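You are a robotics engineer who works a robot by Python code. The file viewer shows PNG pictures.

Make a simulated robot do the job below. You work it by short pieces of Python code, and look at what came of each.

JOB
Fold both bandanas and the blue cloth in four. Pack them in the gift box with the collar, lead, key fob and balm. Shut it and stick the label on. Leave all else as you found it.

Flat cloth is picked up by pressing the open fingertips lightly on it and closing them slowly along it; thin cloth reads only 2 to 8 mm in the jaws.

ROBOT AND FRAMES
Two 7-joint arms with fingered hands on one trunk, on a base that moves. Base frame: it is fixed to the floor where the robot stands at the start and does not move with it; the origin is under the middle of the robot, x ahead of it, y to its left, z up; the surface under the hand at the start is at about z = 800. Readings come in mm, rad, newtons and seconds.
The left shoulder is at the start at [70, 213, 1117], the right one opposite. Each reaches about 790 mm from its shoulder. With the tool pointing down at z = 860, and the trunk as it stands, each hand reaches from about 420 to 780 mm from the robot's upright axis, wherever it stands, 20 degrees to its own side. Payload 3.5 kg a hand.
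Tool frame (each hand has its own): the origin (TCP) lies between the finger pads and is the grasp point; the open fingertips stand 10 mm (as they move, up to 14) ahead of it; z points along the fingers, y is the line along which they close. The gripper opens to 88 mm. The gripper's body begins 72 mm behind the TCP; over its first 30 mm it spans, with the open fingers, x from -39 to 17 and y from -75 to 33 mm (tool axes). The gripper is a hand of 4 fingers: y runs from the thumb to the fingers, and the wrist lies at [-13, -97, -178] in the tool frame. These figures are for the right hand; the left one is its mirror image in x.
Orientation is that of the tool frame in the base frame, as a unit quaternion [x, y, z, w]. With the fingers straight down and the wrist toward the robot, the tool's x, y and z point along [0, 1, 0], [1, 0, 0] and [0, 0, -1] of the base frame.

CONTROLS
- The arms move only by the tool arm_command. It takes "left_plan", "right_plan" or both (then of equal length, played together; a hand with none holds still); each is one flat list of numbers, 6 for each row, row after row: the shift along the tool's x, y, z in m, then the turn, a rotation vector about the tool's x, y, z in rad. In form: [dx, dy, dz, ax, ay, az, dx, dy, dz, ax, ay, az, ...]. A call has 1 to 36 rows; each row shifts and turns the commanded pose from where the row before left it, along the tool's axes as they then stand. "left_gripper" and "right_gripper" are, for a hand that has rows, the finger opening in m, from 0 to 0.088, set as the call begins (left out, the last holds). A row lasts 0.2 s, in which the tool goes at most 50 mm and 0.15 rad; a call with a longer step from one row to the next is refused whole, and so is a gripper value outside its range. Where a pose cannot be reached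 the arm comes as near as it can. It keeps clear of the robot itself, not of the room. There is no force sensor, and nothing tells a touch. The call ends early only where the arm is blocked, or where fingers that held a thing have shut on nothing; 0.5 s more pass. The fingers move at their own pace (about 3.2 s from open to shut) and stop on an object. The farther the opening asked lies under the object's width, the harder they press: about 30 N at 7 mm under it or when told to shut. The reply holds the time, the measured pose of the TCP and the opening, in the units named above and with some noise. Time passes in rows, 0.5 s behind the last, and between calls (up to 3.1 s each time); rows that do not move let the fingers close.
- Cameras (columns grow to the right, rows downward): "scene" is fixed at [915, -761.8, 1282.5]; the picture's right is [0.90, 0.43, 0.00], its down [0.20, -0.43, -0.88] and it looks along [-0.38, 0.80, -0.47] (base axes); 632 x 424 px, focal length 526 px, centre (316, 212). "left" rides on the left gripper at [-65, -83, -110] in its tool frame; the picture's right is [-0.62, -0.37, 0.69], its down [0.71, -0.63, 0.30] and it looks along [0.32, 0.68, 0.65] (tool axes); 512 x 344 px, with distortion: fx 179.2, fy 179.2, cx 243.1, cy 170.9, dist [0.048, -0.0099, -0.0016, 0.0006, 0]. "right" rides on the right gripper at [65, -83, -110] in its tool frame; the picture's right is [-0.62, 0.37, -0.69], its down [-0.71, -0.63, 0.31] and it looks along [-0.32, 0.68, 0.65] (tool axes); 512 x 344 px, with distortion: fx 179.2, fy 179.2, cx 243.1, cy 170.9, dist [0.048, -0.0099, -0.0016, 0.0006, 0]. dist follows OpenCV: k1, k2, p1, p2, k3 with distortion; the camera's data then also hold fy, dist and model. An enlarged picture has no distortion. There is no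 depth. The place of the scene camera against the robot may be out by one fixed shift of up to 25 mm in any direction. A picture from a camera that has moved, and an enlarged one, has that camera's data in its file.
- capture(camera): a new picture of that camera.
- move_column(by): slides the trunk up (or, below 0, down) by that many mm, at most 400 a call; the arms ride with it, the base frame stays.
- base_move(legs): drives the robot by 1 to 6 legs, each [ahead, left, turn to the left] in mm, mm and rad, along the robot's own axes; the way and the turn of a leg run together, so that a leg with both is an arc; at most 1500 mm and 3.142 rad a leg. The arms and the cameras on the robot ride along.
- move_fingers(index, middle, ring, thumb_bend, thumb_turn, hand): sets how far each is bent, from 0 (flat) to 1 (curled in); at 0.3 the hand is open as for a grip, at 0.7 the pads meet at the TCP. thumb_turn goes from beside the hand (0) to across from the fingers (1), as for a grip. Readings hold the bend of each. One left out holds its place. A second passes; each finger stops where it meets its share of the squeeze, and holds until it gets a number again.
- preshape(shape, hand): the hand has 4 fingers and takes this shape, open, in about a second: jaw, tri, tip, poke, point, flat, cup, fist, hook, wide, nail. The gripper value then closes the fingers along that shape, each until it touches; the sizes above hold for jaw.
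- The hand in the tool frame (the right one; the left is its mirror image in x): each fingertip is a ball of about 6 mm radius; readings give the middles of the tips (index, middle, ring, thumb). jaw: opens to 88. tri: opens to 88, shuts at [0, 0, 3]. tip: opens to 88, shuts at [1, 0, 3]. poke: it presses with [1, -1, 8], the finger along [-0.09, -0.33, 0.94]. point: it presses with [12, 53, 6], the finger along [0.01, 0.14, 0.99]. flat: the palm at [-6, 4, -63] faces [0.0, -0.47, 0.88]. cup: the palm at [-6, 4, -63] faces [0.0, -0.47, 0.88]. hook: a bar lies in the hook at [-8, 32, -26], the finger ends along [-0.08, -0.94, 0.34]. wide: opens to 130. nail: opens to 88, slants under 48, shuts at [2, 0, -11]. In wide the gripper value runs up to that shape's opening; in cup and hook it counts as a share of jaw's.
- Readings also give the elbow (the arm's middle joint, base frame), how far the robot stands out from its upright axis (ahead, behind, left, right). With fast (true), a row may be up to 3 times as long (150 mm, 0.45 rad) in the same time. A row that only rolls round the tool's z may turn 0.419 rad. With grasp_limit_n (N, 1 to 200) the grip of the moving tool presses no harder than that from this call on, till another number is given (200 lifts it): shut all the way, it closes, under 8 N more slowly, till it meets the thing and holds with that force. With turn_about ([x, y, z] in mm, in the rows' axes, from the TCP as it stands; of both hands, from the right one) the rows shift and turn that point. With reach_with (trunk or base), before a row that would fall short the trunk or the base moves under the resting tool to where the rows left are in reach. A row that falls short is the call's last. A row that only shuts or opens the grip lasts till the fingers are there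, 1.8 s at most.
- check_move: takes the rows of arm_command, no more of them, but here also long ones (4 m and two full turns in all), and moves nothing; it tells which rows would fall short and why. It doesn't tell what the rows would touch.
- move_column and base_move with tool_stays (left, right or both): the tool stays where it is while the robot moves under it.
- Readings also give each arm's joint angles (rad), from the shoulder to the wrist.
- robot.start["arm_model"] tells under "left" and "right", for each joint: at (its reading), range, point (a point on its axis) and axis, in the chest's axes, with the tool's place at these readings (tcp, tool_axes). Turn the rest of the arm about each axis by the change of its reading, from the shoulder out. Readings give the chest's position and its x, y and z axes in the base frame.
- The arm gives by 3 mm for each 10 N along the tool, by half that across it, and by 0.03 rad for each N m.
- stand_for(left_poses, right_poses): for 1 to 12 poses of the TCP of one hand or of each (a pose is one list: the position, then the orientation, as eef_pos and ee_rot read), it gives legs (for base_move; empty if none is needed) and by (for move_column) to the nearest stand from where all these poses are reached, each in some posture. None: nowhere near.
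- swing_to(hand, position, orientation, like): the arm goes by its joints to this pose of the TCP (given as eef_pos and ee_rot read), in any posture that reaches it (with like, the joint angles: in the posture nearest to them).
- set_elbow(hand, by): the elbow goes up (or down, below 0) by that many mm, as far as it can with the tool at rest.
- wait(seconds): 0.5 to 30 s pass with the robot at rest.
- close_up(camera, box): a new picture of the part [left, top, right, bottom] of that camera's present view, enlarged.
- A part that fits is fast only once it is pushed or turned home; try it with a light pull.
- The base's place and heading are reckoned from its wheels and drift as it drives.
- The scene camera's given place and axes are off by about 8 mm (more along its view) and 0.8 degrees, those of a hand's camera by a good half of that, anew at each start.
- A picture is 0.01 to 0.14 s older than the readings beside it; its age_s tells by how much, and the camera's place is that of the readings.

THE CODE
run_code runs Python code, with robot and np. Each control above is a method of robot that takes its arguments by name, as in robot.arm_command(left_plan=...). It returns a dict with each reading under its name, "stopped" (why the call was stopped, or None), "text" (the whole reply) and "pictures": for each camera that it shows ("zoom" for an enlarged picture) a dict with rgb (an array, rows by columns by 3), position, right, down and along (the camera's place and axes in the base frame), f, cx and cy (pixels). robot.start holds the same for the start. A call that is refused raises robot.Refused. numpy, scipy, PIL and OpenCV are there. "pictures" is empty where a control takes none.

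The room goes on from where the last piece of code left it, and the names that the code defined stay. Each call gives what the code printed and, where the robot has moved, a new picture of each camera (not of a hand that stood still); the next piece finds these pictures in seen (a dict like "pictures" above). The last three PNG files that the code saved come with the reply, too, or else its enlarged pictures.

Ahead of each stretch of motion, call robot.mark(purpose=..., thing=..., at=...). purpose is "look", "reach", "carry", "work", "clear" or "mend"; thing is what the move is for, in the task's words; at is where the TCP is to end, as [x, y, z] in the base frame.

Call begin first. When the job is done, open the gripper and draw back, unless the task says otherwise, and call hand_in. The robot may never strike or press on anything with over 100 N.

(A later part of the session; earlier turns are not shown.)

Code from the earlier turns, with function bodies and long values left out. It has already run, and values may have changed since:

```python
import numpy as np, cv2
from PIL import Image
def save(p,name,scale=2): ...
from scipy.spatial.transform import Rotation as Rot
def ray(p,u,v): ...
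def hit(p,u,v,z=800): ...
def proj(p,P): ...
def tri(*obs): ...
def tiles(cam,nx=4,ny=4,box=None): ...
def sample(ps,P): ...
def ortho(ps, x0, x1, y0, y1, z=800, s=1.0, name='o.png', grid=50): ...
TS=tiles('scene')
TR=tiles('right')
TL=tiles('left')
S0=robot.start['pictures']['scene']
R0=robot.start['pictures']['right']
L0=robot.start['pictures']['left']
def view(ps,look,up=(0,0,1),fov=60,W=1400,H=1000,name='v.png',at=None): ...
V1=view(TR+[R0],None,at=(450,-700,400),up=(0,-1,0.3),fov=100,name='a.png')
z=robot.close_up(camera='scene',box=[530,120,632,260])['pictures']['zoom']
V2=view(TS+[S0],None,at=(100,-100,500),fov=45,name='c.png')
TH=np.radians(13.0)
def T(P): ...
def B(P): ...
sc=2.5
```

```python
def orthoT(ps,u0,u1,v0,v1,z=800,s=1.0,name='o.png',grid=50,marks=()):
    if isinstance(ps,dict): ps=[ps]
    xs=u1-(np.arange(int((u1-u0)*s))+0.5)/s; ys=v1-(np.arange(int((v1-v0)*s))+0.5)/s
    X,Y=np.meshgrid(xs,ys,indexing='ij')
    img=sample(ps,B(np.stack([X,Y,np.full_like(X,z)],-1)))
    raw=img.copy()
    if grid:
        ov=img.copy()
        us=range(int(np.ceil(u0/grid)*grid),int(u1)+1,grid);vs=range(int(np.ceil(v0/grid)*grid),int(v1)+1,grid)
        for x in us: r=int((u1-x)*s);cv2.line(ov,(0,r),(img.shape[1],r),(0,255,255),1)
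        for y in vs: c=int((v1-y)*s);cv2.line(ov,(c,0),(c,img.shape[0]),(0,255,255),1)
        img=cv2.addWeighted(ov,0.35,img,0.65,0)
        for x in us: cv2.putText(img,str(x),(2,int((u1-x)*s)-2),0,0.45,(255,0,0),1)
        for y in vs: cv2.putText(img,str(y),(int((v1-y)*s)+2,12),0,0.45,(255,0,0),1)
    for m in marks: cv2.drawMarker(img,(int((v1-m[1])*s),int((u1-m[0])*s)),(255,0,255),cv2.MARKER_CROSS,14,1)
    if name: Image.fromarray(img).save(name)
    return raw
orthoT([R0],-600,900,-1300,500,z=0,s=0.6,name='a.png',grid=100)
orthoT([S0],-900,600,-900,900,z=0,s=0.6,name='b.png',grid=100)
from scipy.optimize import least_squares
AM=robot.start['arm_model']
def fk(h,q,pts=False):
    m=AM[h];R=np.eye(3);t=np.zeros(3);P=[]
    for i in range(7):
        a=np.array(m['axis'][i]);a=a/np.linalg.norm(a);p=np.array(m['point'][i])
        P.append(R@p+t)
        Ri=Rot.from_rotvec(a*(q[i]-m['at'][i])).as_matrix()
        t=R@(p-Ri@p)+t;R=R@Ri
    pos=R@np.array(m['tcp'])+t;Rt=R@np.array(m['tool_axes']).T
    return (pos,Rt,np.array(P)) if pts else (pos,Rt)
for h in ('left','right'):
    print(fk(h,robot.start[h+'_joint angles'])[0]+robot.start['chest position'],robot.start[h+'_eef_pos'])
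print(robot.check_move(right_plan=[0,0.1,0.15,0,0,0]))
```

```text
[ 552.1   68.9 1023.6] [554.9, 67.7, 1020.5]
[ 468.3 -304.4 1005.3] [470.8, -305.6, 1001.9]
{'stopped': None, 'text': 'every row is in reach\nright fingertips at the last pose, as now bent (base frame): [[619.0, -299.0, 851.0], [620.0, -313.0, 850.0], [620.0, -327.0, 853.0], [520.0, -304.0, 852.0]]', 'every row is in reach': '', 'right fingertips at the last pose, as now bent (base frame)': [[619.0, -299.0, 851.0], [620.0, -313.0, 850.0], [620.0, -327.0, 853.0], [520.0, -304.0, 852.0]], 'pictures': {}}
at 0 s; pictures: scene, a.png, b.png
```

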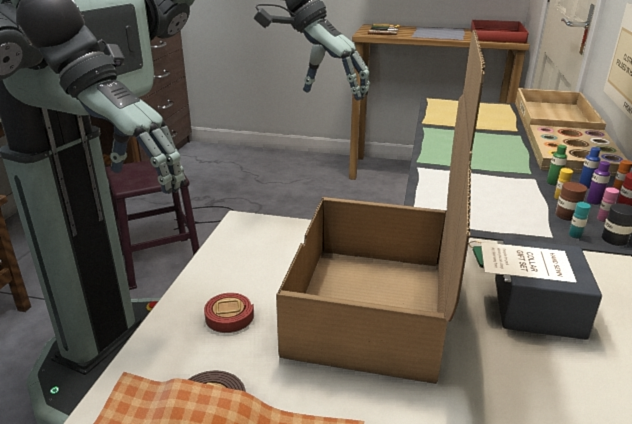

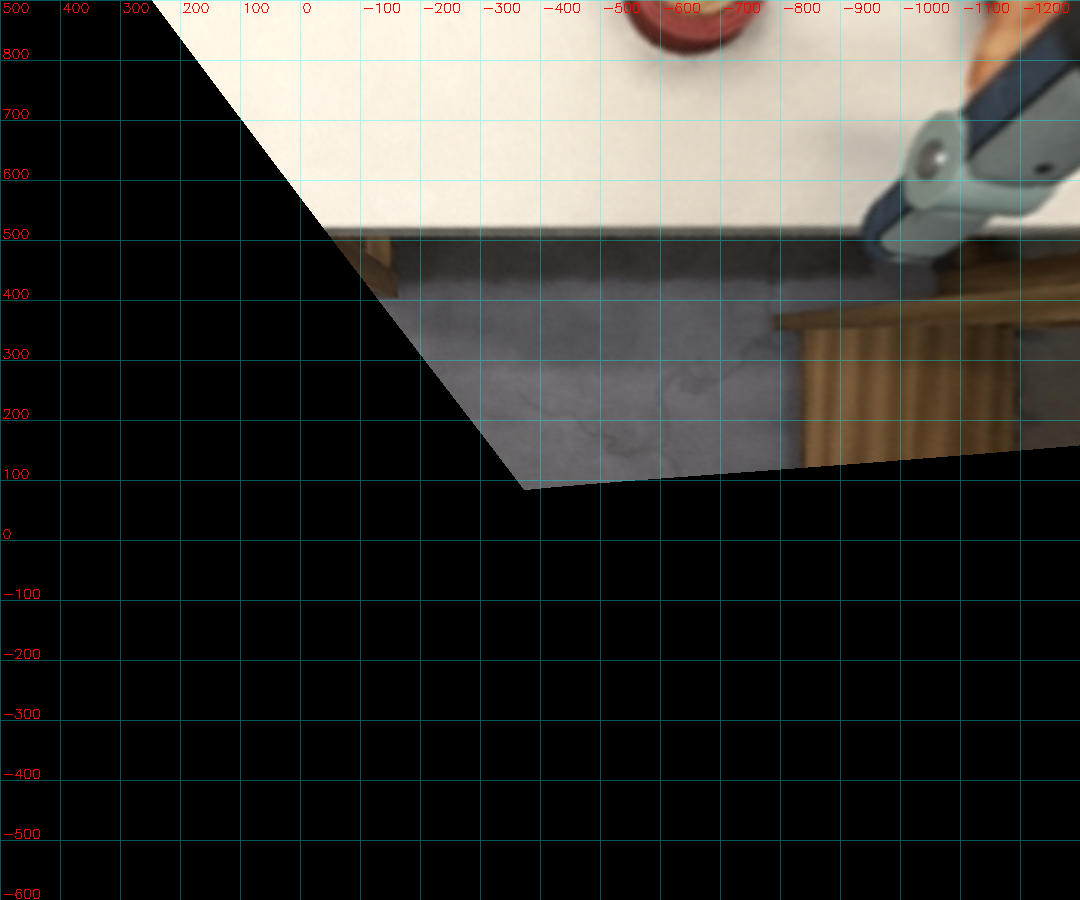

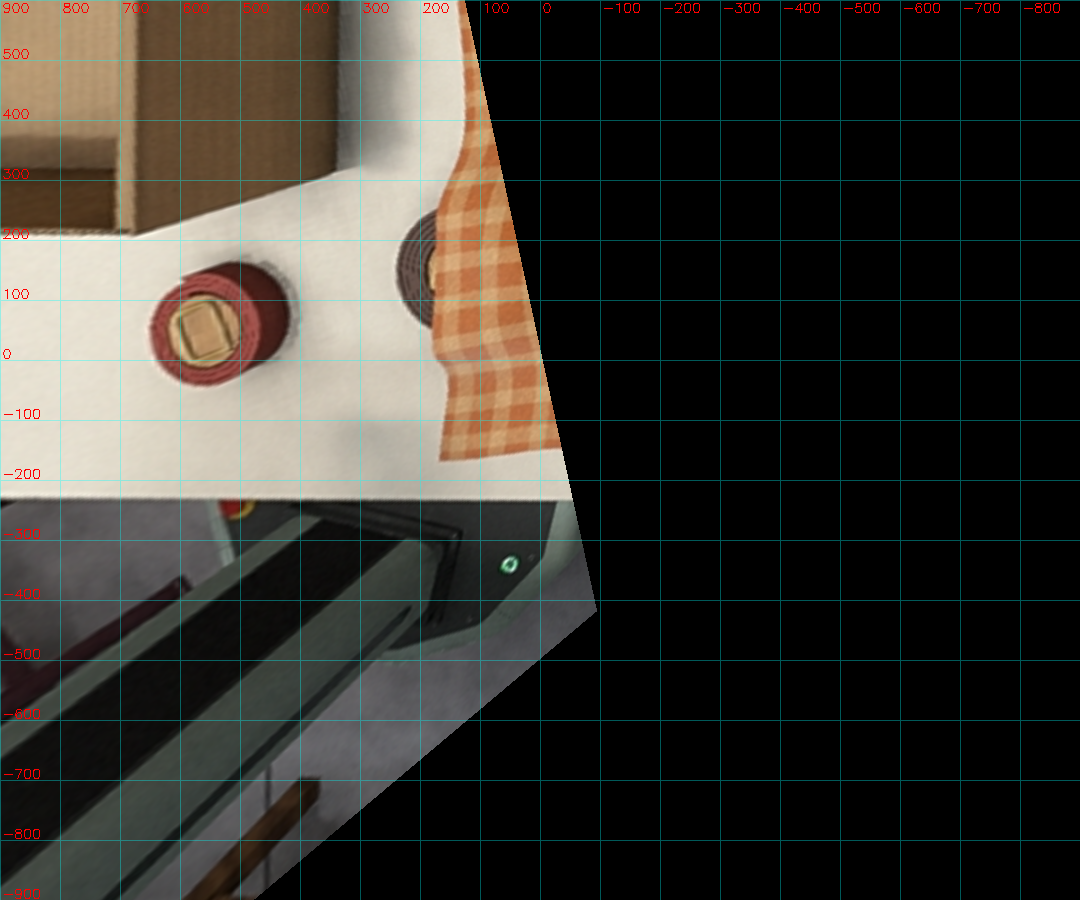

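```python
import time
_AX={h:np.array(AM[h]['axis'])/np.linalg.norm(AM[h]['axis'],axis=1)[:,None] for h in AM}
_PT={h:np.array(AM[h]['point']) for h in AM}
def _rod(a,t):
    K=np.array([[0,-a[2],a[1]],[a[2],0,-a[0]],[-a[1],a[0],0]]);return np.eye(3)+np.sin(t)*K+(1-np.cos(t))*K@K
def fkj(h,q):
    m=AM[h];R=np.eye(3);t=np.zeros(3);P=np.zeros((7,3));A=np.zeros((7,3))
    for i in range(7):
        p=_PT[h][i];P[i]=R@p+t;A[i]=R@_AX[h][i]
        Ri=_rod(_AX[h][i],q[i]-m['at'][i]);t=R@(p-Ri@p)+t;R=R@Ri
    pos=R@np.array(m['tcp'])+t;Rt=R@np.array(m['tool_axes']).T
    J=np.vstack([np.cross(A,pos-P).T,A.T*300])
    return pos,Rt,J,P
def ik(h,pos,R,q0,it=60,mg=0.04):
    lo,hi=np.array(AM[h]['range']).T;lo=lo+mg;hi=hi-mg;q=np.clip(np.array(q0,float),lo,hi)
    for k in range(it):
        p,Rt,J,P=fkj(h,q)
        E=R@Rt.T;w=cv2.Rodrigues(E)[0][:,0]
        e=np.r_[pos-p,w*300];n=np.linalg.norm(e)
        if n<0.5:break
        if n>120:e=e*120/n
        Jm=J.copy()
        for _ in range(3):
            dq=Jm.T@np.linalg.solve(Jm@Jm.T+np.eye(6)*200,e)
            bad=((q<=lo+1e-6)&(dq<0))|((q>=hi-1e-6)&(dq>0))
            if not bad.any():break
            Jm[:,bad]=0
        q=np.clip(q+dq,lo,hi)
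    return q,n,P
def Rdown(yaw=0,pitch=0,roll=0):
    # yaw: heading of tool y (deg); pitch>0 tips tool z toward tool y (fingers point more ahead); roll about the horizontal y
    R0_=np.array([[0,1,0],[1,0,0],[0,0,-1.]]).T
    return Rot.from_euler('z',yaw,degrees=True).as_matrix()@Rot.from_euler('y',-pitch,degrees=True).as_matrix()@Rot.from_euler('x',roll,degrees=True).as_matrix()@R0_
t0=time.time()
qs=[robot.start['right_joint angles'],robot.start['left_joint angles']]
for dz in (-300,-400):
  for yaw in (-45,0,45,90):
    print('dz',dz,'yaw',yaw,' y from 400 to -700')
    for x in range(850,249,-75):
        s=''
        for y in range(400,-701,-100):
            ok=any(ik('right',np.array([x,y,dz]),Rdown(yaw),q0,it=35)[1]<2 for q0 in qs)
            s+='#' if ok else '.'
        print(x,s)
print(time.time()-t0)
```

```text
dz -300 yaw -45  y from 400 to -700
850 ............
775 ............
700 ......###...
625 ....######..
550 ....#######.
475 ....########
400 .....#######
325 .....#..####
250 .........###
dz -300 yaw 0  y from 400 to -700
850 ............
775 ............
700 .....####...
625 ...#######..
550 ...########.
475 ..#########.
400 ...#########
325 ....#...####
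250 ........####
dz -300 yaw 45  y from 400 to -700
850 ............
775 ............
700 .....##.....
625 ...######...
550 ..########..
475 ..########..
400 ..#########.
325 ..###..####.
250 ...#....####
dz -300 yaw 90  y from 400 to -700
850 ............
775 ............
700 ............
625 .....##.....
550 ...######...
475 ..########..
400 ..########..
325 ..#########.
250 ..###.#####.
dz -400 yaw -45  y from 400 to -700
850 ............
775 ............
700 ............
625 .....#####..
550 ....#######.
475 ...#########
400 .....#######
325 .....#######
250 .......#####
dz -400 yaw 0  y from 400 to -700
850 ............
775 ............
700 .....###....
625 ....#####...
550 ...#######..
475 ..#########.
400 ..########..
325 ..#.#######.
250 ..#..#.#####
dz -400 yaw 45  y from 400 to -700
850 ............
775 ............
700 ............
625 ....####....
550 ...######...
475 ..########..
400 ..#########.
325 ..#########.
250 ..#########.
dz -400 yaw 90  y from 400 to -700
850 ............
775 ............
700 ............
625 ............
550 ...#####....
475 ..#######...
400 ..########..
325 ..########..
250 ..#########.
24.003140687942505
at 0 s; pictures: none, as the robot has not moved
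```

```python
from scipy.spatial.transform import Slerp
from scipy.interpolate import PchipInterpolator
ST=dict(robot.start)
CMD={}
def meas(h): return np.array(ST[h+'_eef_pos'],float),Rot.from_quat(ST[h+'_ee_rot']).as_matrix()
def sync(*hs):
    for h in hs or ('left','right'): CMD[h]=meas(h)
sync()
PIC={}
def upd(r):
    for k,v in r.items():
        if k not in('pictures',): ST[k]=v
    PIC.update(r.get('pictures',{}))
    return r
def RT(yaw=0,pitch=0,roll=0): return Rdown(yaw+np.degrees(TH),pitch,roll)
def ypr(R):
    M=R@np.array([[0,1,0],[1,0,0],[0,0,-1.]]);a=Rot.from_matrix(M).as_euler('ZYX',degrees=True)
    return np.array([a[0]-np.degrees(TH),-a[1],a[2]])
def status(*hs):
    for h in hs or ('left','right'):
        p,R=meas(h);print(h,'T',T(p),'ypr',ypr(R),'w',ST[h+'_gripper_width'],'err',T(p-CMD[h][0]),'elb',T(ST[h+'_elbow']),'q',[round(a,2) for a in ST[h+'_joint angles']])
    b=ST['robot x, y, heading'];print('t',ST['t'],'stopped',ST['stopped'],'base T',T([b[0],b[1],0])[:2],round(np.degrees(b[2]-TH),1),'chest z',ST['chest position'][2])
def paths(W,v=40,w=0.13,ease=True,n=None):
    # W: {hand:[(posT,R),...]} equal counts -> {hand:[(posB,R) per row]}, smooth through the waypoints
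    hs=list(W);K=len(W[hs[0]])
    P={h:np.array([CMD[h][0]]+[B(p) for p,_ in W[h]]) for h in hs}
    Rs={h:[CMD[h][1]]+[R for _,R in W[h]] for h in hs}
    for h in hs:
        for i in range(1,K+1):
            if Rs[h][i] is None: Rs[h][i]=Rs[h][i-1]
    vs=np.broadcast_to(v,(K,))
    d=np.array([max(max(np.linalg.norm(P[h][i+1]-P[h][i])/vs[i],Rot.from_matrix(Rs[h][i].T@Rs[h][i+1]).magnitude()/w) for h in hs) for i in range(K)])+1e-3
    s=np.r_[0,np.cumsum(d)]
    F={h:(PchipInterpolator(s,T(P[h])) if K>1 else None) for h in hs}
    SL={h:Slerp(s,Rot.from_matrix(np.array(Rs[h]))) for h in hs}
    N=n or max(1,int(np.ceil(s[-1]+(1 if ease and s[-1]>2 else 0))))
    while True:
        wts=np.ones(N)
        if ease and N>2: wts[0]=wts[-1]=0.5
        ss=np.minimum(np.cumsum(wts)/wts.sum()*s[-1],s[-1])
        out={}
        for h in hs:
            pp=B(F[h](ss)) if K>1 else P[h][0]+(ss/s[-1])[:,None]*(P[h][1]-P[h][0])
            out[h]=list(zip(pp,SL[h](ss).as_matrix()))
        if all(np.linalg.norm(r[:3])<0.0495 and np.linalg.norm(r[3:])<0.149 for h in hs for r in torows(CMD[h],out[h])): return out
        N+=1
def torows(c,L):
    p,R=c;rows=[]
    for p2,R2 in L:
        rows.append(np.r_[R.T@(p2-p)/1000,Rot.from_matrix(R.T@R2).as_rotvec()]);p,R=p2,R2
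    return rows
def play(L,lg=None,rg=None,check=False,**kw):
    N=len(next(iter(L.values())));r=None
    if check:
        a={h+'_plan':[float(x) for x in np.ravel(torows(CMD[h],L[h][::-1][::int(np.ceil(N/36))][::-1]))] for h in L}
        t=robot.check_move(**a)['text'];print(N,'rows:','\n'.join(l for l in t.split('\n') if 'fingertips at' not in l));return
    for i in range(0,N,36):
        a={h+'_plan':[float(x) for x in np.ravel(torows(CMD[h],L[h][i:i+36]))] for h in L}
        if lg is not None and i==0:a['left_gripper']=lg/1000
        if rg is not None and i==0:a['right_gripper']=rg/1000
        r=upd(robot.arm_command(**a,**kw))
        for h in L: CMD[h]=L[h][min(i+36,N)-1]
        if r['stopped']:
            print('STOPPED',r['stopped']);sync(*L);break
    return r
def go(left=None,right=None,v=40,w=0.13,lg=None,rg=None,check=False,n=None,ease=True,**kw):
    W={}
    if left is not None:W['left']=left
    if right is not None:W['right']=right
    return play(paths(W,v,w,ease,n),lg,rg,check,**kw)
def mark(purpose,thing,atT): robot.mark(purpose=purpose,thing=thing,at=[float(x) for x in B(atT)])
status()
tgt=T([450,-210,1060])
go(right=[(tgt,Rdown(-55))],check=True)
```

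```text
left T [ 555.9  -58.9 1020.5] ypr [-13.2  -0.6  -0. ] w 87.6 err [0. 0. 0.] elb [ 302.8  160.  1344. ] q [2.52, 0.1, 0.69, 1.74, 0.69, -0.19, 0.01]
right T [ 390.  -403.7 1001.9] ypr [-13.   -0.    0.2] w 87.6 err [0. 0. 0.] elb [  52.4 -492.4 1236.9] q [2.63, 1.11, 0.78, 2.13, 1.11, 0.06, -0.63]
t 0.0 stopped None base T [ 1.1 -0.9] -12.9 chest z 1116.5
9 rows: every row is in reach
at 0 s; pictures: scene
```

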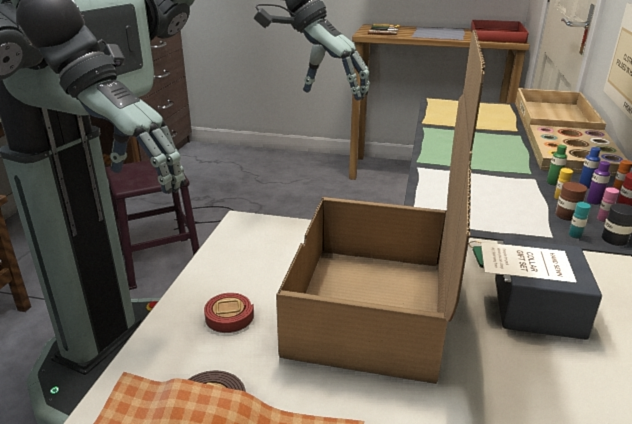

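```python
tgt=T([470,-250,1060])
mark('look','bandanas, blue cloth and the way to them',tgt)
go(right=[(tgt,Rdown(-55,10))])
status()
def snap(cam,nx=4,ny=4,box=None):
    p=robot.capture(camera=cam)['pictures'][cam]
    return tiles(cam,nx,ny,box)+[p]
TR1=snap('right')
V1=view(TR1,None,at=B([600,-800,850]),fov=115,name='a.png')
orthoT(TR1,300,1200,-1200,-300,z=805,s=1.3,name='b.png');
```

```text
left T [ 556.   -58.1 1020.2] ypr [-13.2  -0.6  -0. ] w 87.6 err [ 0.1  0.8 -0.3] elb [ 302.7  159.9 1345.1] q [2.52, 0.1, 0.69, 1.74, 0.69, -0.19, 0.01]
right T [ 401.3 -348.4 1060.8] ypr [-68.1  10.2   0.3] w 87.6 err [-0.4  0.9  0.8] elb [ 147.  -288.5 1376.9] q [2.73, 0.18, 0.65, 2.07, 1.29, -0.24, 0.75]
t 2.8 stopped None base T [ 1.1 -0.9] -12.9 chest z 1116.7
at 3 s; pictures: scene, right, a.png, b.png
```

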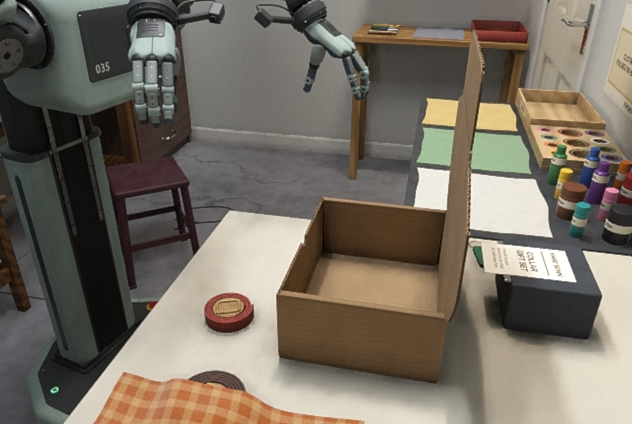

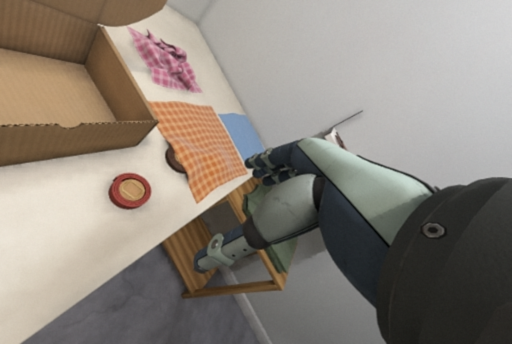

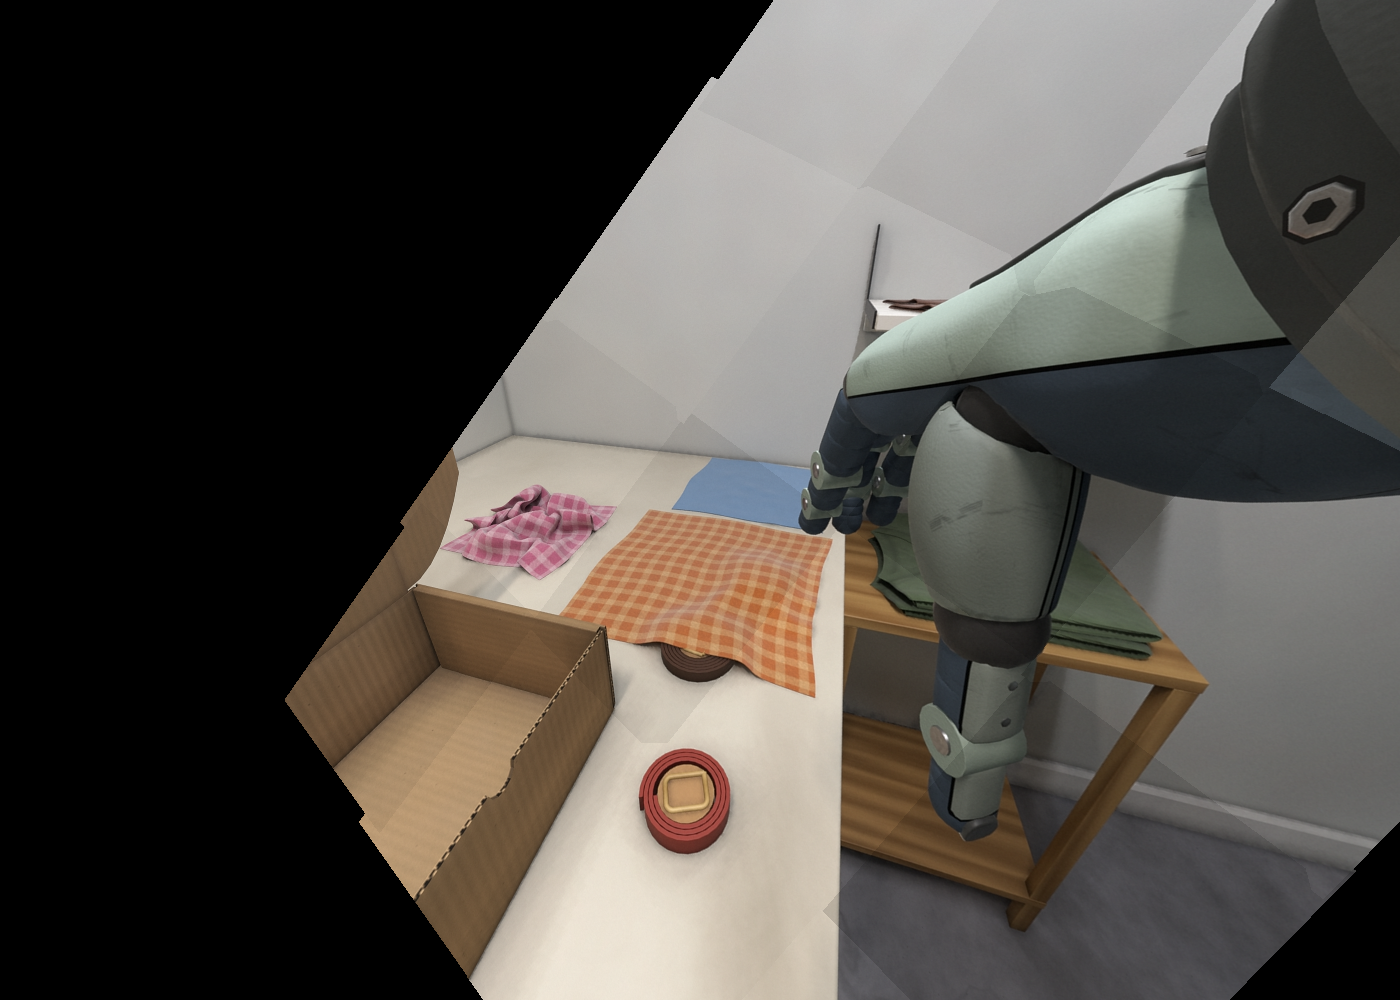

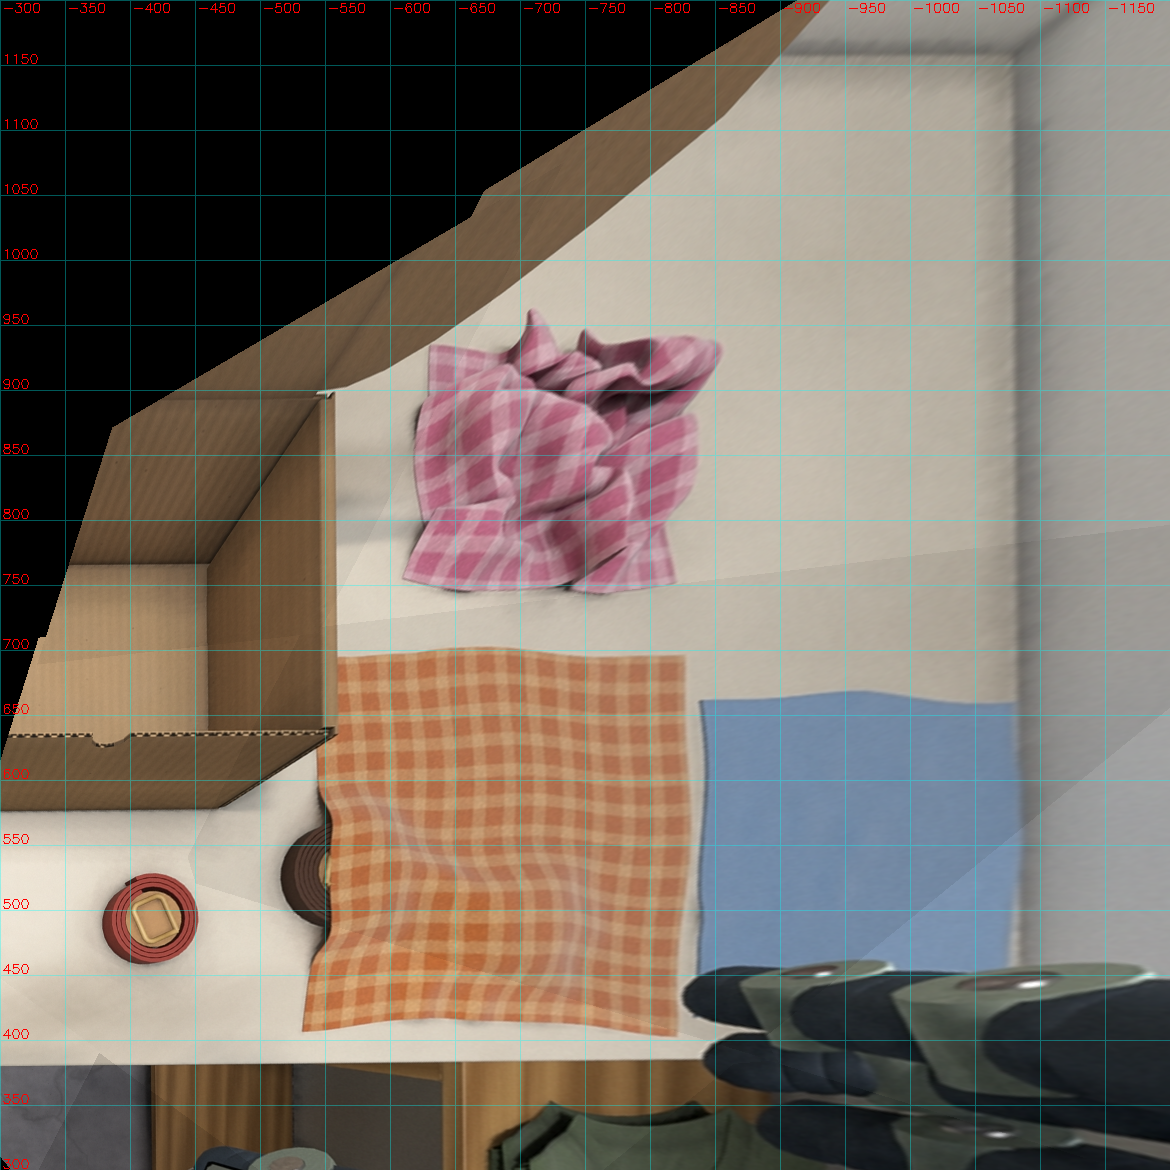

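```python
def hitplane(p,u,v,axis,val):
    o,d=ray(p,u,v);o=T(o);d=T(d);return o+d*(val-o[axis])/d[axis]
for q in [(879,226),(866,330),(870,301),(877,312),(874,332),(940,302)]:
    print(q,hitplane(V1,*q,1,-1100),hitplane(V1,*q,1,-950))
print('side table',T(hit(V1,1020,930,0)),T(hit(V1,1207,686,700)),T(hit(V1,1300,872,0)))
def zoomat(cam,PT,rad,name,scale=2,p=None):
    p=p or robot.capture(camera=cam)['pictures'][cam]
    c=B(PT);pts=np.array([c+np.array(d)*rad for d in [(1,0,0),(-1,0,0),(0,1,0),(0,-1,0),(0,0,.5),(0,0,-.5)]])
    uv=proj(p,pts);H,W=p['rgb'].shape[:2]
    l,t=np.nanmin(uv,0);r,b=np.nanmax(uv,0)
    bx=[int(max(0,l)),int(max(0,t)),int(min(W,r)),int(min(H,b))]
    z=robot.close_up(camera=cam,box=bx)['pictures']['zoom']
    if name: save(z,name,scale)
    return z
def look(cam,PT,rad,name,W=1000,H=800,nx=2,ny=2,up=(0,0,1)):
    p=robot.capture(camera=cam)['pictures'][cam]
    c=B(PT);o=np.array(p['position']);dist=np.linalg.norm(c-o)
    fov=2*np.degrees(np.arctan(rad/dist))
    V=view([p],None,at=c,fov=fov,W=20,H=int(20*H/W),name=None,up=up)
    pts=np.array([o+500*ray(V,a,b)[1] for a in np.linspace(0,20,5) for b in np.linspace(0,int(20*H/W),5)])
    uv=proj(p,pts);h_,w_=p['rgb'].shape[:2]
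    l,t=np.nanmin(uv,0);r,b=np.nanmax(uv,0)
    bx=(max(0,l),max(0,t),min(w_,r),min(h_,b))
    ps=tiles(cam,nx,ny,bx)+[p]
    V=view(ps,None,at=c,fov=fov,W=W,H=H,name=name,up=up);V['tiles']=ps
    return V
Vp=look('right',[840,-720,820],170,'a.png',W=1200,H=700)
Vo=look('right',[530,-660,810],220,'b.png',W=1200,H=800)
```

```text
(879, 226) [  397.4 -1100.   1219.2] [ 402. -950. 1208.]
(866, 330) [  392.1 -1100.   1065.3] [ 397.6 -950.  1080.6]
(870, 301) [  393.1 -1100.   1111.1] [ 398.4 -950.  1118.6]
(877, 312) [  379.1 -1100.   1094.3] [ 386.8 -950.  1104.7]
(874, 332) [  378.5 -1100.   1062.5] [ 386.4 -950.  1078.3]
(940, 302) [  285.6 -1100.   1111.3] [ 309.5 -950.  1118.7]
side table [ -61.1 -796.5    0. ] [ -59.3 -783.5  700. ] [ -669.3 -1084.4     0. ]
at 3 s; pictures: a.png, b.png
```

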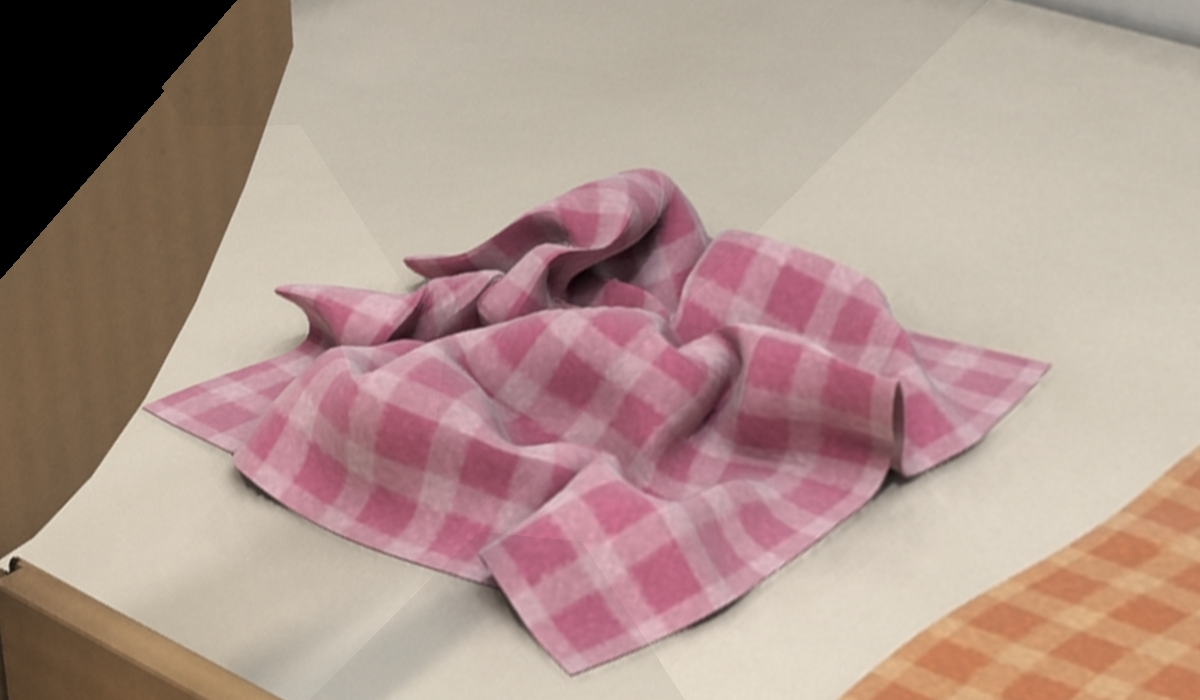

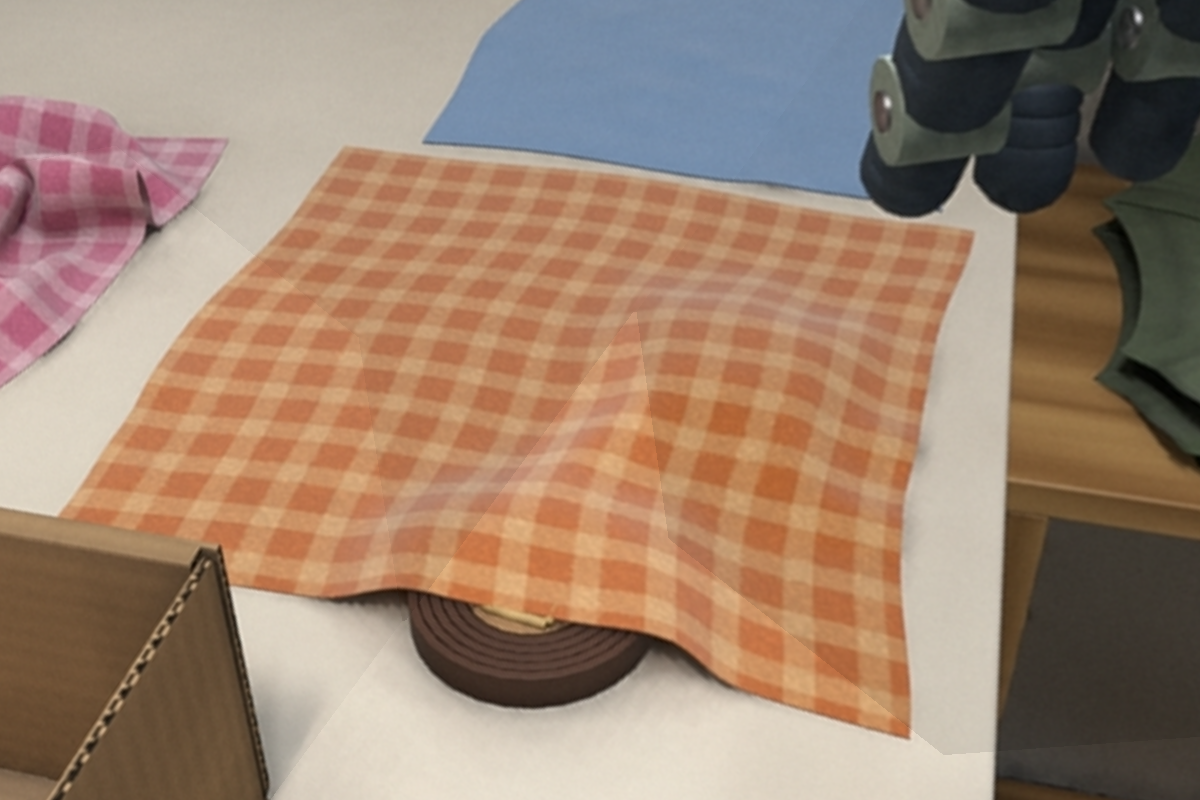

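```python
def chest_of(stand):
    u,v,hd,z=stand;R=Rot.from_euler('z',np.radians(hd)+TH).as_matrix()
    return B([u,v,z]),R
def cur_chest(): return np.array(ST['chest position']),np.array(ST['chest axes']).T
def ikT(h,pT,R,stand=None,q0=None):
    c,Rc=chest_of(stand) if stand is not None else cur_chest()
    seeds=[q0] if q0 is not None else []
    seeds+=[ST[h+'_joint angles'],[2.2,0.6,0.7,1.7,0.8,0,-0.3*(1 if h=='right' else -1)],robot.start[h+'_joint angles']]
    best=None
    for s in seeds:
        q,n,P=ik(h,Rc.T@(B(pT)-c),Rc.T@R,s,it=60)
        if best is None or n<best[1]:best=(q,n,T(P@Rc.T+c))
        if n<1:break
    return best
def rep(h,pT,R,stand=None,q0=None):
    q,n,P=ikT(h,pT,R,stand,q0)
    print('  ',h,pT,'ypr',ypr(R).round(),'OK ' if n<1 else 'NO %.0f'%n,'q',' '.join('%.2f'%a for a in q),'elb',P[3].round(),'wr',P[5].round())
    return q
for stand in [(40,-470,-22,1117),(60,-470,-15,1117),(60,-470,-15,1180),(100,-470,-15,1200)]:
    print(stand)
    for h,v in (('left',-563),('right',-792)):
        q=None
        for p in ([432,v,815],[550,v,930],[690,v-5,818]):
            q=rep(h,p,RT(0),stand,q)
```

```text
(40, -470, -22, 1117)
   left [432, -563, 815] ypr [ 0. -0.  0.] OK  q 2.16 -0.32 0.73 2.16 1.00 0.27 1.11 elb [ 362. -489. 1253.] wr [ 335. -550.  993.]
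   left [550, -563, 930] ypr [ 0. -0.  0.] OK  q 2.40 0.01 0.67 1.94 0.87 0.02 0.54 elb [ 377. -392. 1319.] wr [ 453. -550. 1108.]
   left [690, -568, 818] ypr [ 0. -0.  0.] OK  q 1.92 -0.02 0.43 1.26 0.65 0.00 0.20 elb [ 441. -419. 1194.] wr [ 593. -555.  996.]
   right [432, -792, 815] ypr [ 0. -0.  0.] OK  q 2.07 0.57 0.54 2.05 0.32 0.42 -0.75 elb [ 187. -916. 1220.] wr [ 335. -805.  993.]
   right [550, -792, 930] ypr [ 0. -0.  0.] OK  q 2.19 0.36 0.69 1.61 0.48 -0.05 -0.64 elb [ 216. -862. 1264.] wr [ 453. -805. 1108.]
   right [690, -797, 818] ypr [ 0. -0.  0.] NO 3 q 1.46 -0.16 0.16 0.20 0.00 -0.63 -0.30 elb [ 307. -750. 1057.] wr [ 590. -809.  996.]
(60, -470, -15, 1117)
   left [432, -563, 815] ypr [ 0. -0.  0.] OK  q 2.09 -0.36 0.88 2.08 1.14 0.27 1.04 elb [ 381. -464. 1236.] wr [ 335. -550.  993.]
   left [550, -563, 930] ypr [ 0. -0.  0.] OK  q 2.30 -0.04 0.88 1.86 1.02 0.04 0.48 elb [ 394. -373. 1300.] wr [ 453. -550. 1108.]
   left [690, -568, 818] ypr [ 0. -0.  0.] OK  q 1.85 -0.11 0.61 1.16 0.76 0.02 0.09 elb [ 444. -401. 1177.] wr [ 593. -555.  996.]
   right [432, -792, 815] ypr [ 0. -0.  0.] OK  q 2.13 0.86 0.49 2.21 0.39 0.53 -0.84 elb [ 194. -947. 1204.] wr [ 335. -804.  993.]
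   right [550, -792, 930] ypr [ 0. -0.  0.] OK  q 2.27 0.61 0.67 1.83 0.58 0.07 -0.66 elb [ 230. -893. 1265.] wr [ 453. -805. 1108.]
   right [690, -797, 818] ypr [ 0. -0.  0.] OK  q 1.72 0.22 0.69 0.92 0.38 -0.19 -0.78 elb [ 340. -812. 1140.] wr [ 593. -810.  996.]
(60, -470, -15, 1180)
   left [432, -563, 815] ypr [ 0. -0.  0.] OK  q 1.81 -0.36 0.81 1.93 1.23 0.44 1.00 elb [ 404. -469. 1226.] wr [ 335. -550.  993.]
   left [550, -563, 930] ypr [ 0. -0.  0.] OK  q 2.09 -0.04 0.88 1.82 1.08 0.22 0.49 elb [ 425. -383. 1311.] wr [ 453. -550. 1108.]
   left [690, -568, 818] ypr [ 0. -0.  0.] OK  q 1.66 -0.11 0.64 1.01 0.75 0.11 0.00 elb [ 449. -405. 1184.] wr [ 593. -555.  996.]
   right [432, -792, 815] ypr [ 0. -0.  0.] OK  q 1.92 0.78 0.43 2.10 0.15 0.60 -0.95 elb [ 225. -939. 1231.] wr [ 335. -805.  993.]
   right [550, -792, 930] ypr [ 0. -0.  0.] OK  q 2.13 0.58 0.62 1.81 0.46 0.18 -0.69 elb [ 253. -894. 1297.] wr [ 453. -805. 1108.]
   right [690, -797, 818] ypr [ 0. -0.  0.] OK  q 1.55 0.16 0.66 0.75 0.29 -0.19 -0.78 elb [ 346. -797. 1152.] wr [ 593. -809.  996.]
(100, -470, -15, 1200)
   left [432, -563, 815] ypr [ 0. -0.  0.] NO 6 q 1.64 -0.36 0.88 1.93 1.43 0.53 1.09 elb [ 447. -471. 1200.] wr [ 341. -548.  994.]
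   left [550, -563, 930] ypr [ 0. -0.  0.] OK  q 1.94 -0.02 1.04 1.90 1.31 0.35 0.60 elb [ 482. -383. 1294.] wr [ 453. -550. 1108.]
   left [690, -568, 818] ypr [ 0. -0.  0.] OK  q 1.60 -0.03 0.83 1.16 0.87 0.34 -0.03 elb [ 497. -385. 1190.] wr [ 593. -555.  996.]
   right [432, -792, 815] ypr [ 0. -0.  0.] OK  q 1.87 0.85 0.34 2.17 -0.02 0.69 -1.11 elb [ 249. -951. 1234.] wr [ 335. -805.  993.]
   right [550, -792, 930] ypr [ 0. -0.  0.] OK  q 2.15 0.65 0.54 1.96 0.41 0.30 -0.70 elb [ 277. -908. 1315.] wr [ 453. -805. 1108.]
   right [690, -797, 818] ypr [ 0. -0.  0.] OK  q 1.61 0.27 0.63 1.04 0.25 -0.00 -0.76 elb [ 373. -828. 1189.] wr [ 593. -810.  996.]
at 3 s; pictures: none, as the robot has not moved
```

```python
def base_to(u,v,hd,**kw):
    x,y,h=ST['robot x, y, heading'];d=B([u,v,0])[:2]-[x,y];dh=np.radians(hd)+TH-h
    # an arc leg: way is along the robot's own (turning) axes
    if abs(dh)>1e-4:
        M=np.array([[np.sin(dh),-(1-np.cos(dh))],[1-np.cos(dh),np.sin(dh)]])/dh
    else: M=np.eye(2)
    c,s=np.cos(h),np.sin(h);l=np.linalg.solve(np.array([[c,-s],[s,c]])@M,d)
    r=upd(robot.base_move(legs=[[float(l[0]),float(l[1]),float(dh)]],**kw));sync();return r
mark('reach','orange bandana',[468,-808,1060])
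r=base_to(60,-465,-12);status()
TR2=snap('right');TL2=snap('left')
V2=view(TR2,None,at=B([560,-950,900]),fov=115,name='a.png')
orthoT(TL2,300,1100,-1150,-400,z=805,s=1.4,name='b.png');
```

```text
left T [ 618.5 -506.9 1020.5] ypr [-12.4  -0.6   0. ] w 87.6 err [0. 0. 0.] elb [ 362.6 -292.1 1345. ] q [2.52, 0.1, 0.69, 1.74, 0.69, -0.19, 0.01]
right T [ 467.7 -799.3 1060.7] ypr [-67.2  10.1   0.2] w 87.6 err [0. 0. 0.] elb [ 212.3 -742.8 1377.2] q [2.73, 0.18, 0.65, 2.07, 1.29, -0.24, 0.75]
t 6.0 stopped None base T [  60.7 -455.6] -12.4 chest z 1116.5
at 6 s; pictures: scene, right, left, a.png, b.png
```

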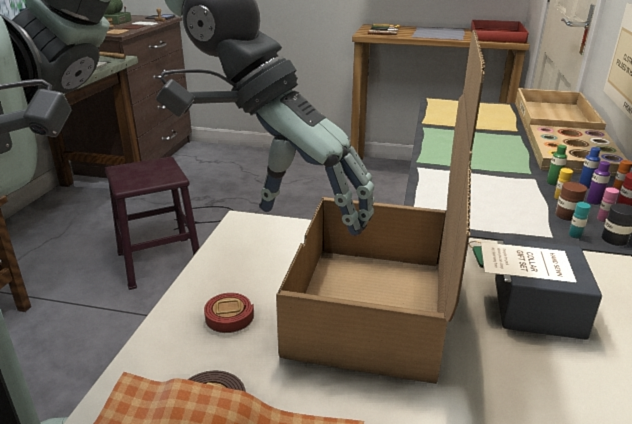

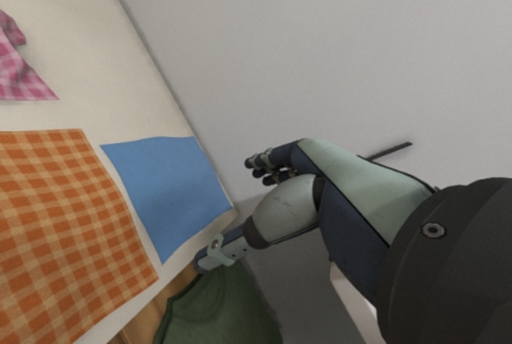

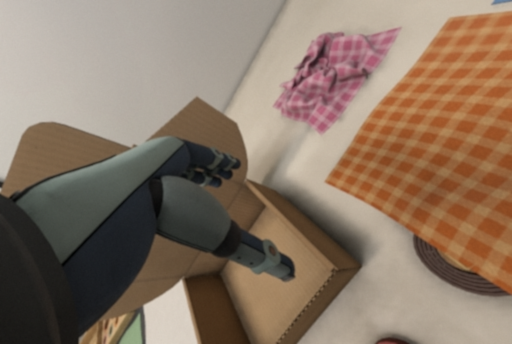

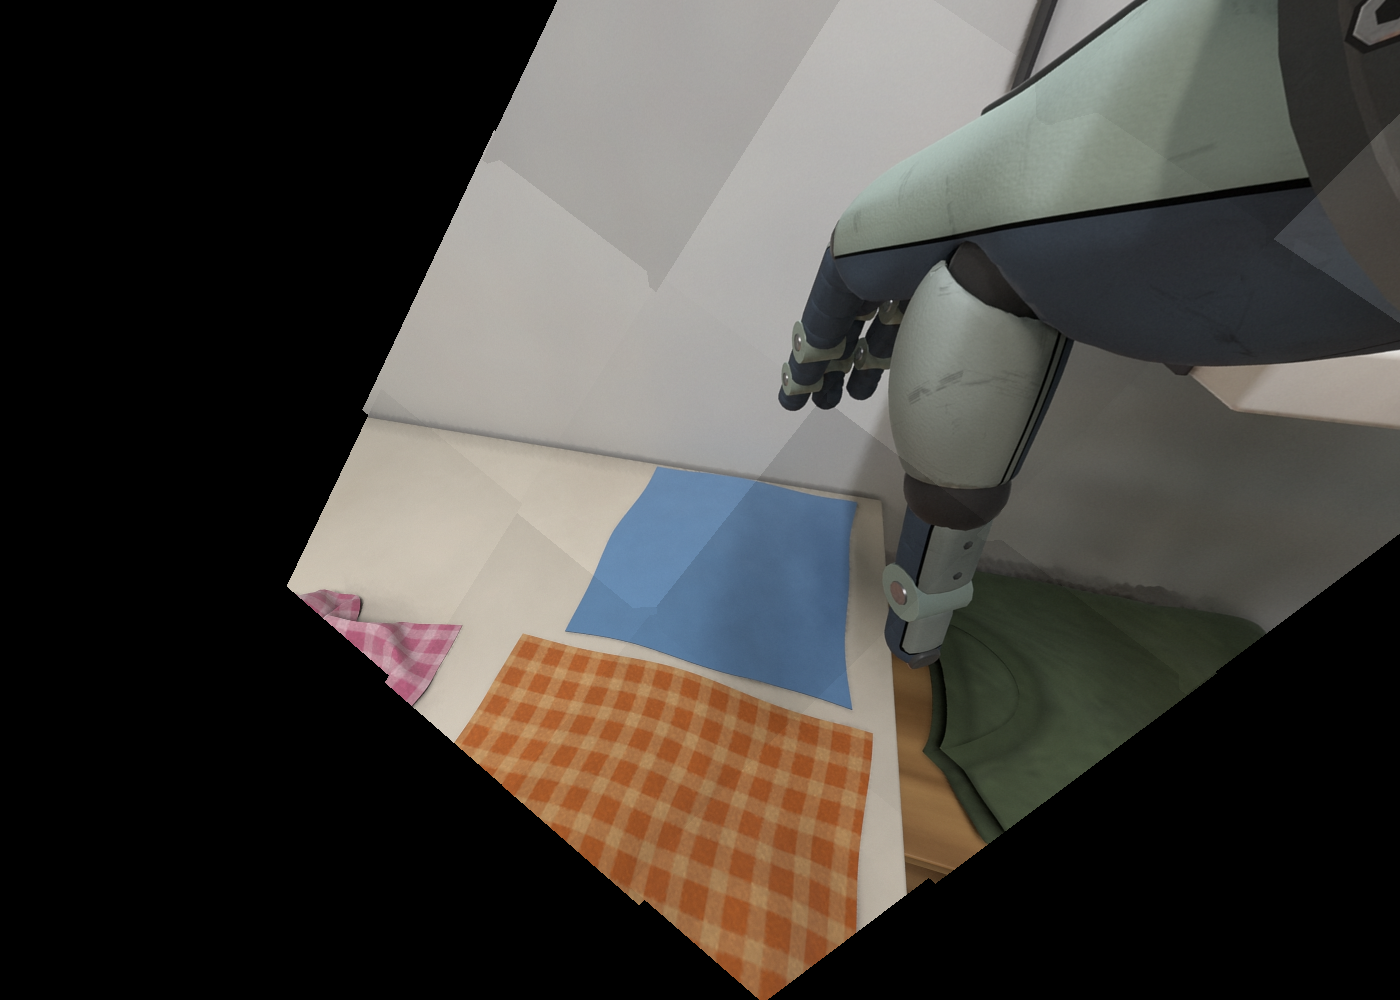

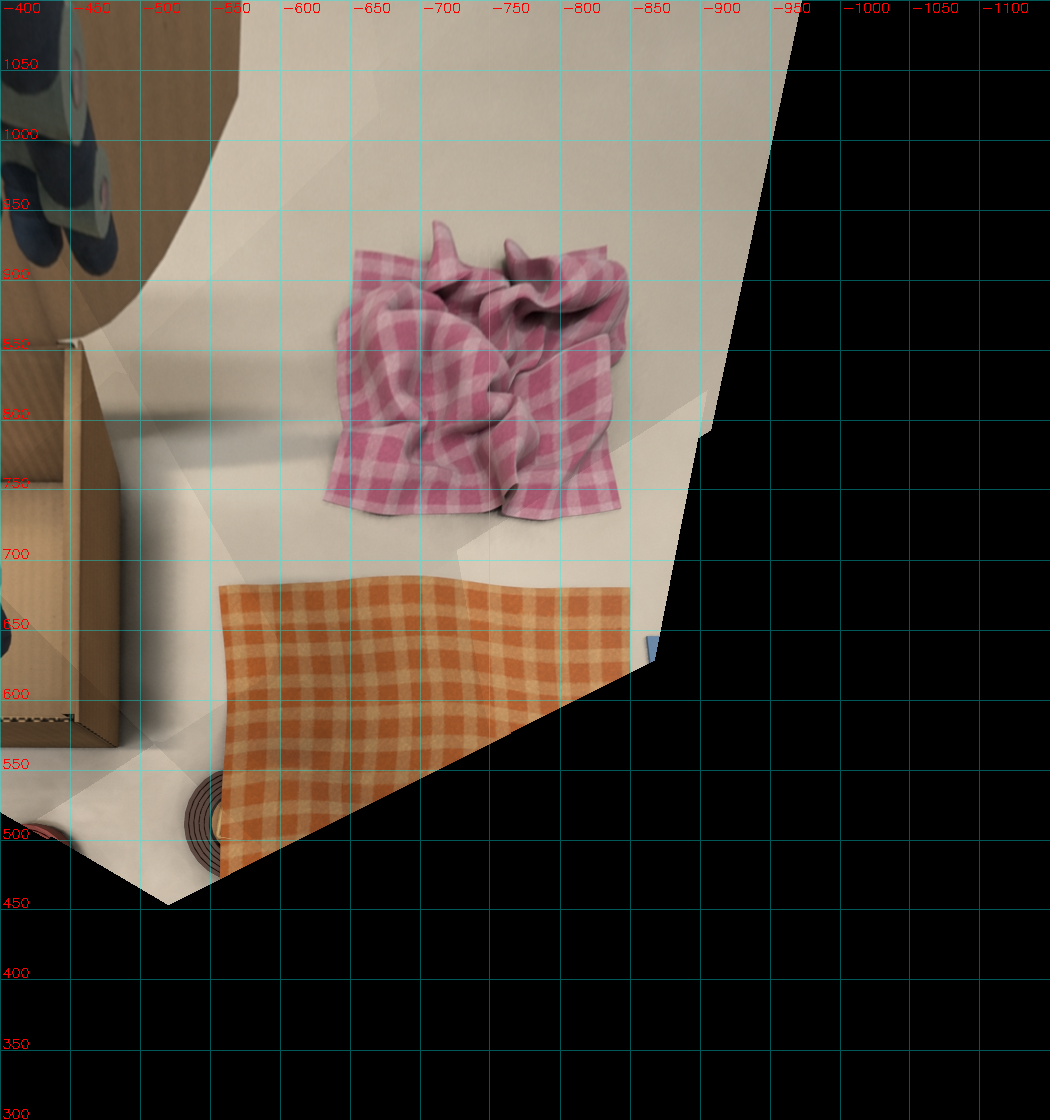

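```python
a=orthoT(TR2,350,950,-1130,-500,z=805,s=1.8,name='a.png')
print('shelf',[ (hitplane(V2,*q,2,1111).round(),hitplane(V2,*q,2,1085).round()) for q in [(1232,409),(1398,428),(1190,372)]])
print('rail',tri((V1,879,226),(V2,1048,5)))
# how do the told fingertips project in the hand cameras?
for h,TT,nm in (('right',TR2,'b.png'),('left',TL2,'c.png')):
    p,R=meas(h);tips=p+np.array(ST[h+'_fingertips'])@R.T
    V=view(TT,None,at=p,fov=60,W=900,H=700,name=None)
    im=V['rgb'].copy()
    for t in tips:
        uv=proj(V,t);rad=6*V['f']/np.linalg.norm(t-V['position']);cv2.circle(im,(int(uv[0]),int(uv[1])),int(rad),(255,0,0),1)
    Image.fromarray(im).save(nm)
```

```text
shelf [(array([ 412., -777., 1111.]), array([ 366., -834., 1085.])), (array([ 388., -777., 1111.]), array([ 327., -834., 1085.])), (array([ 412., -792., 1111.]), array([ 366., -858., 1085.]))]
rail (array([ 631.6, -971.4, 1204.1]), [14.2, 14.2])
at 6 s; pictures: a.png, b.png, c.png
```

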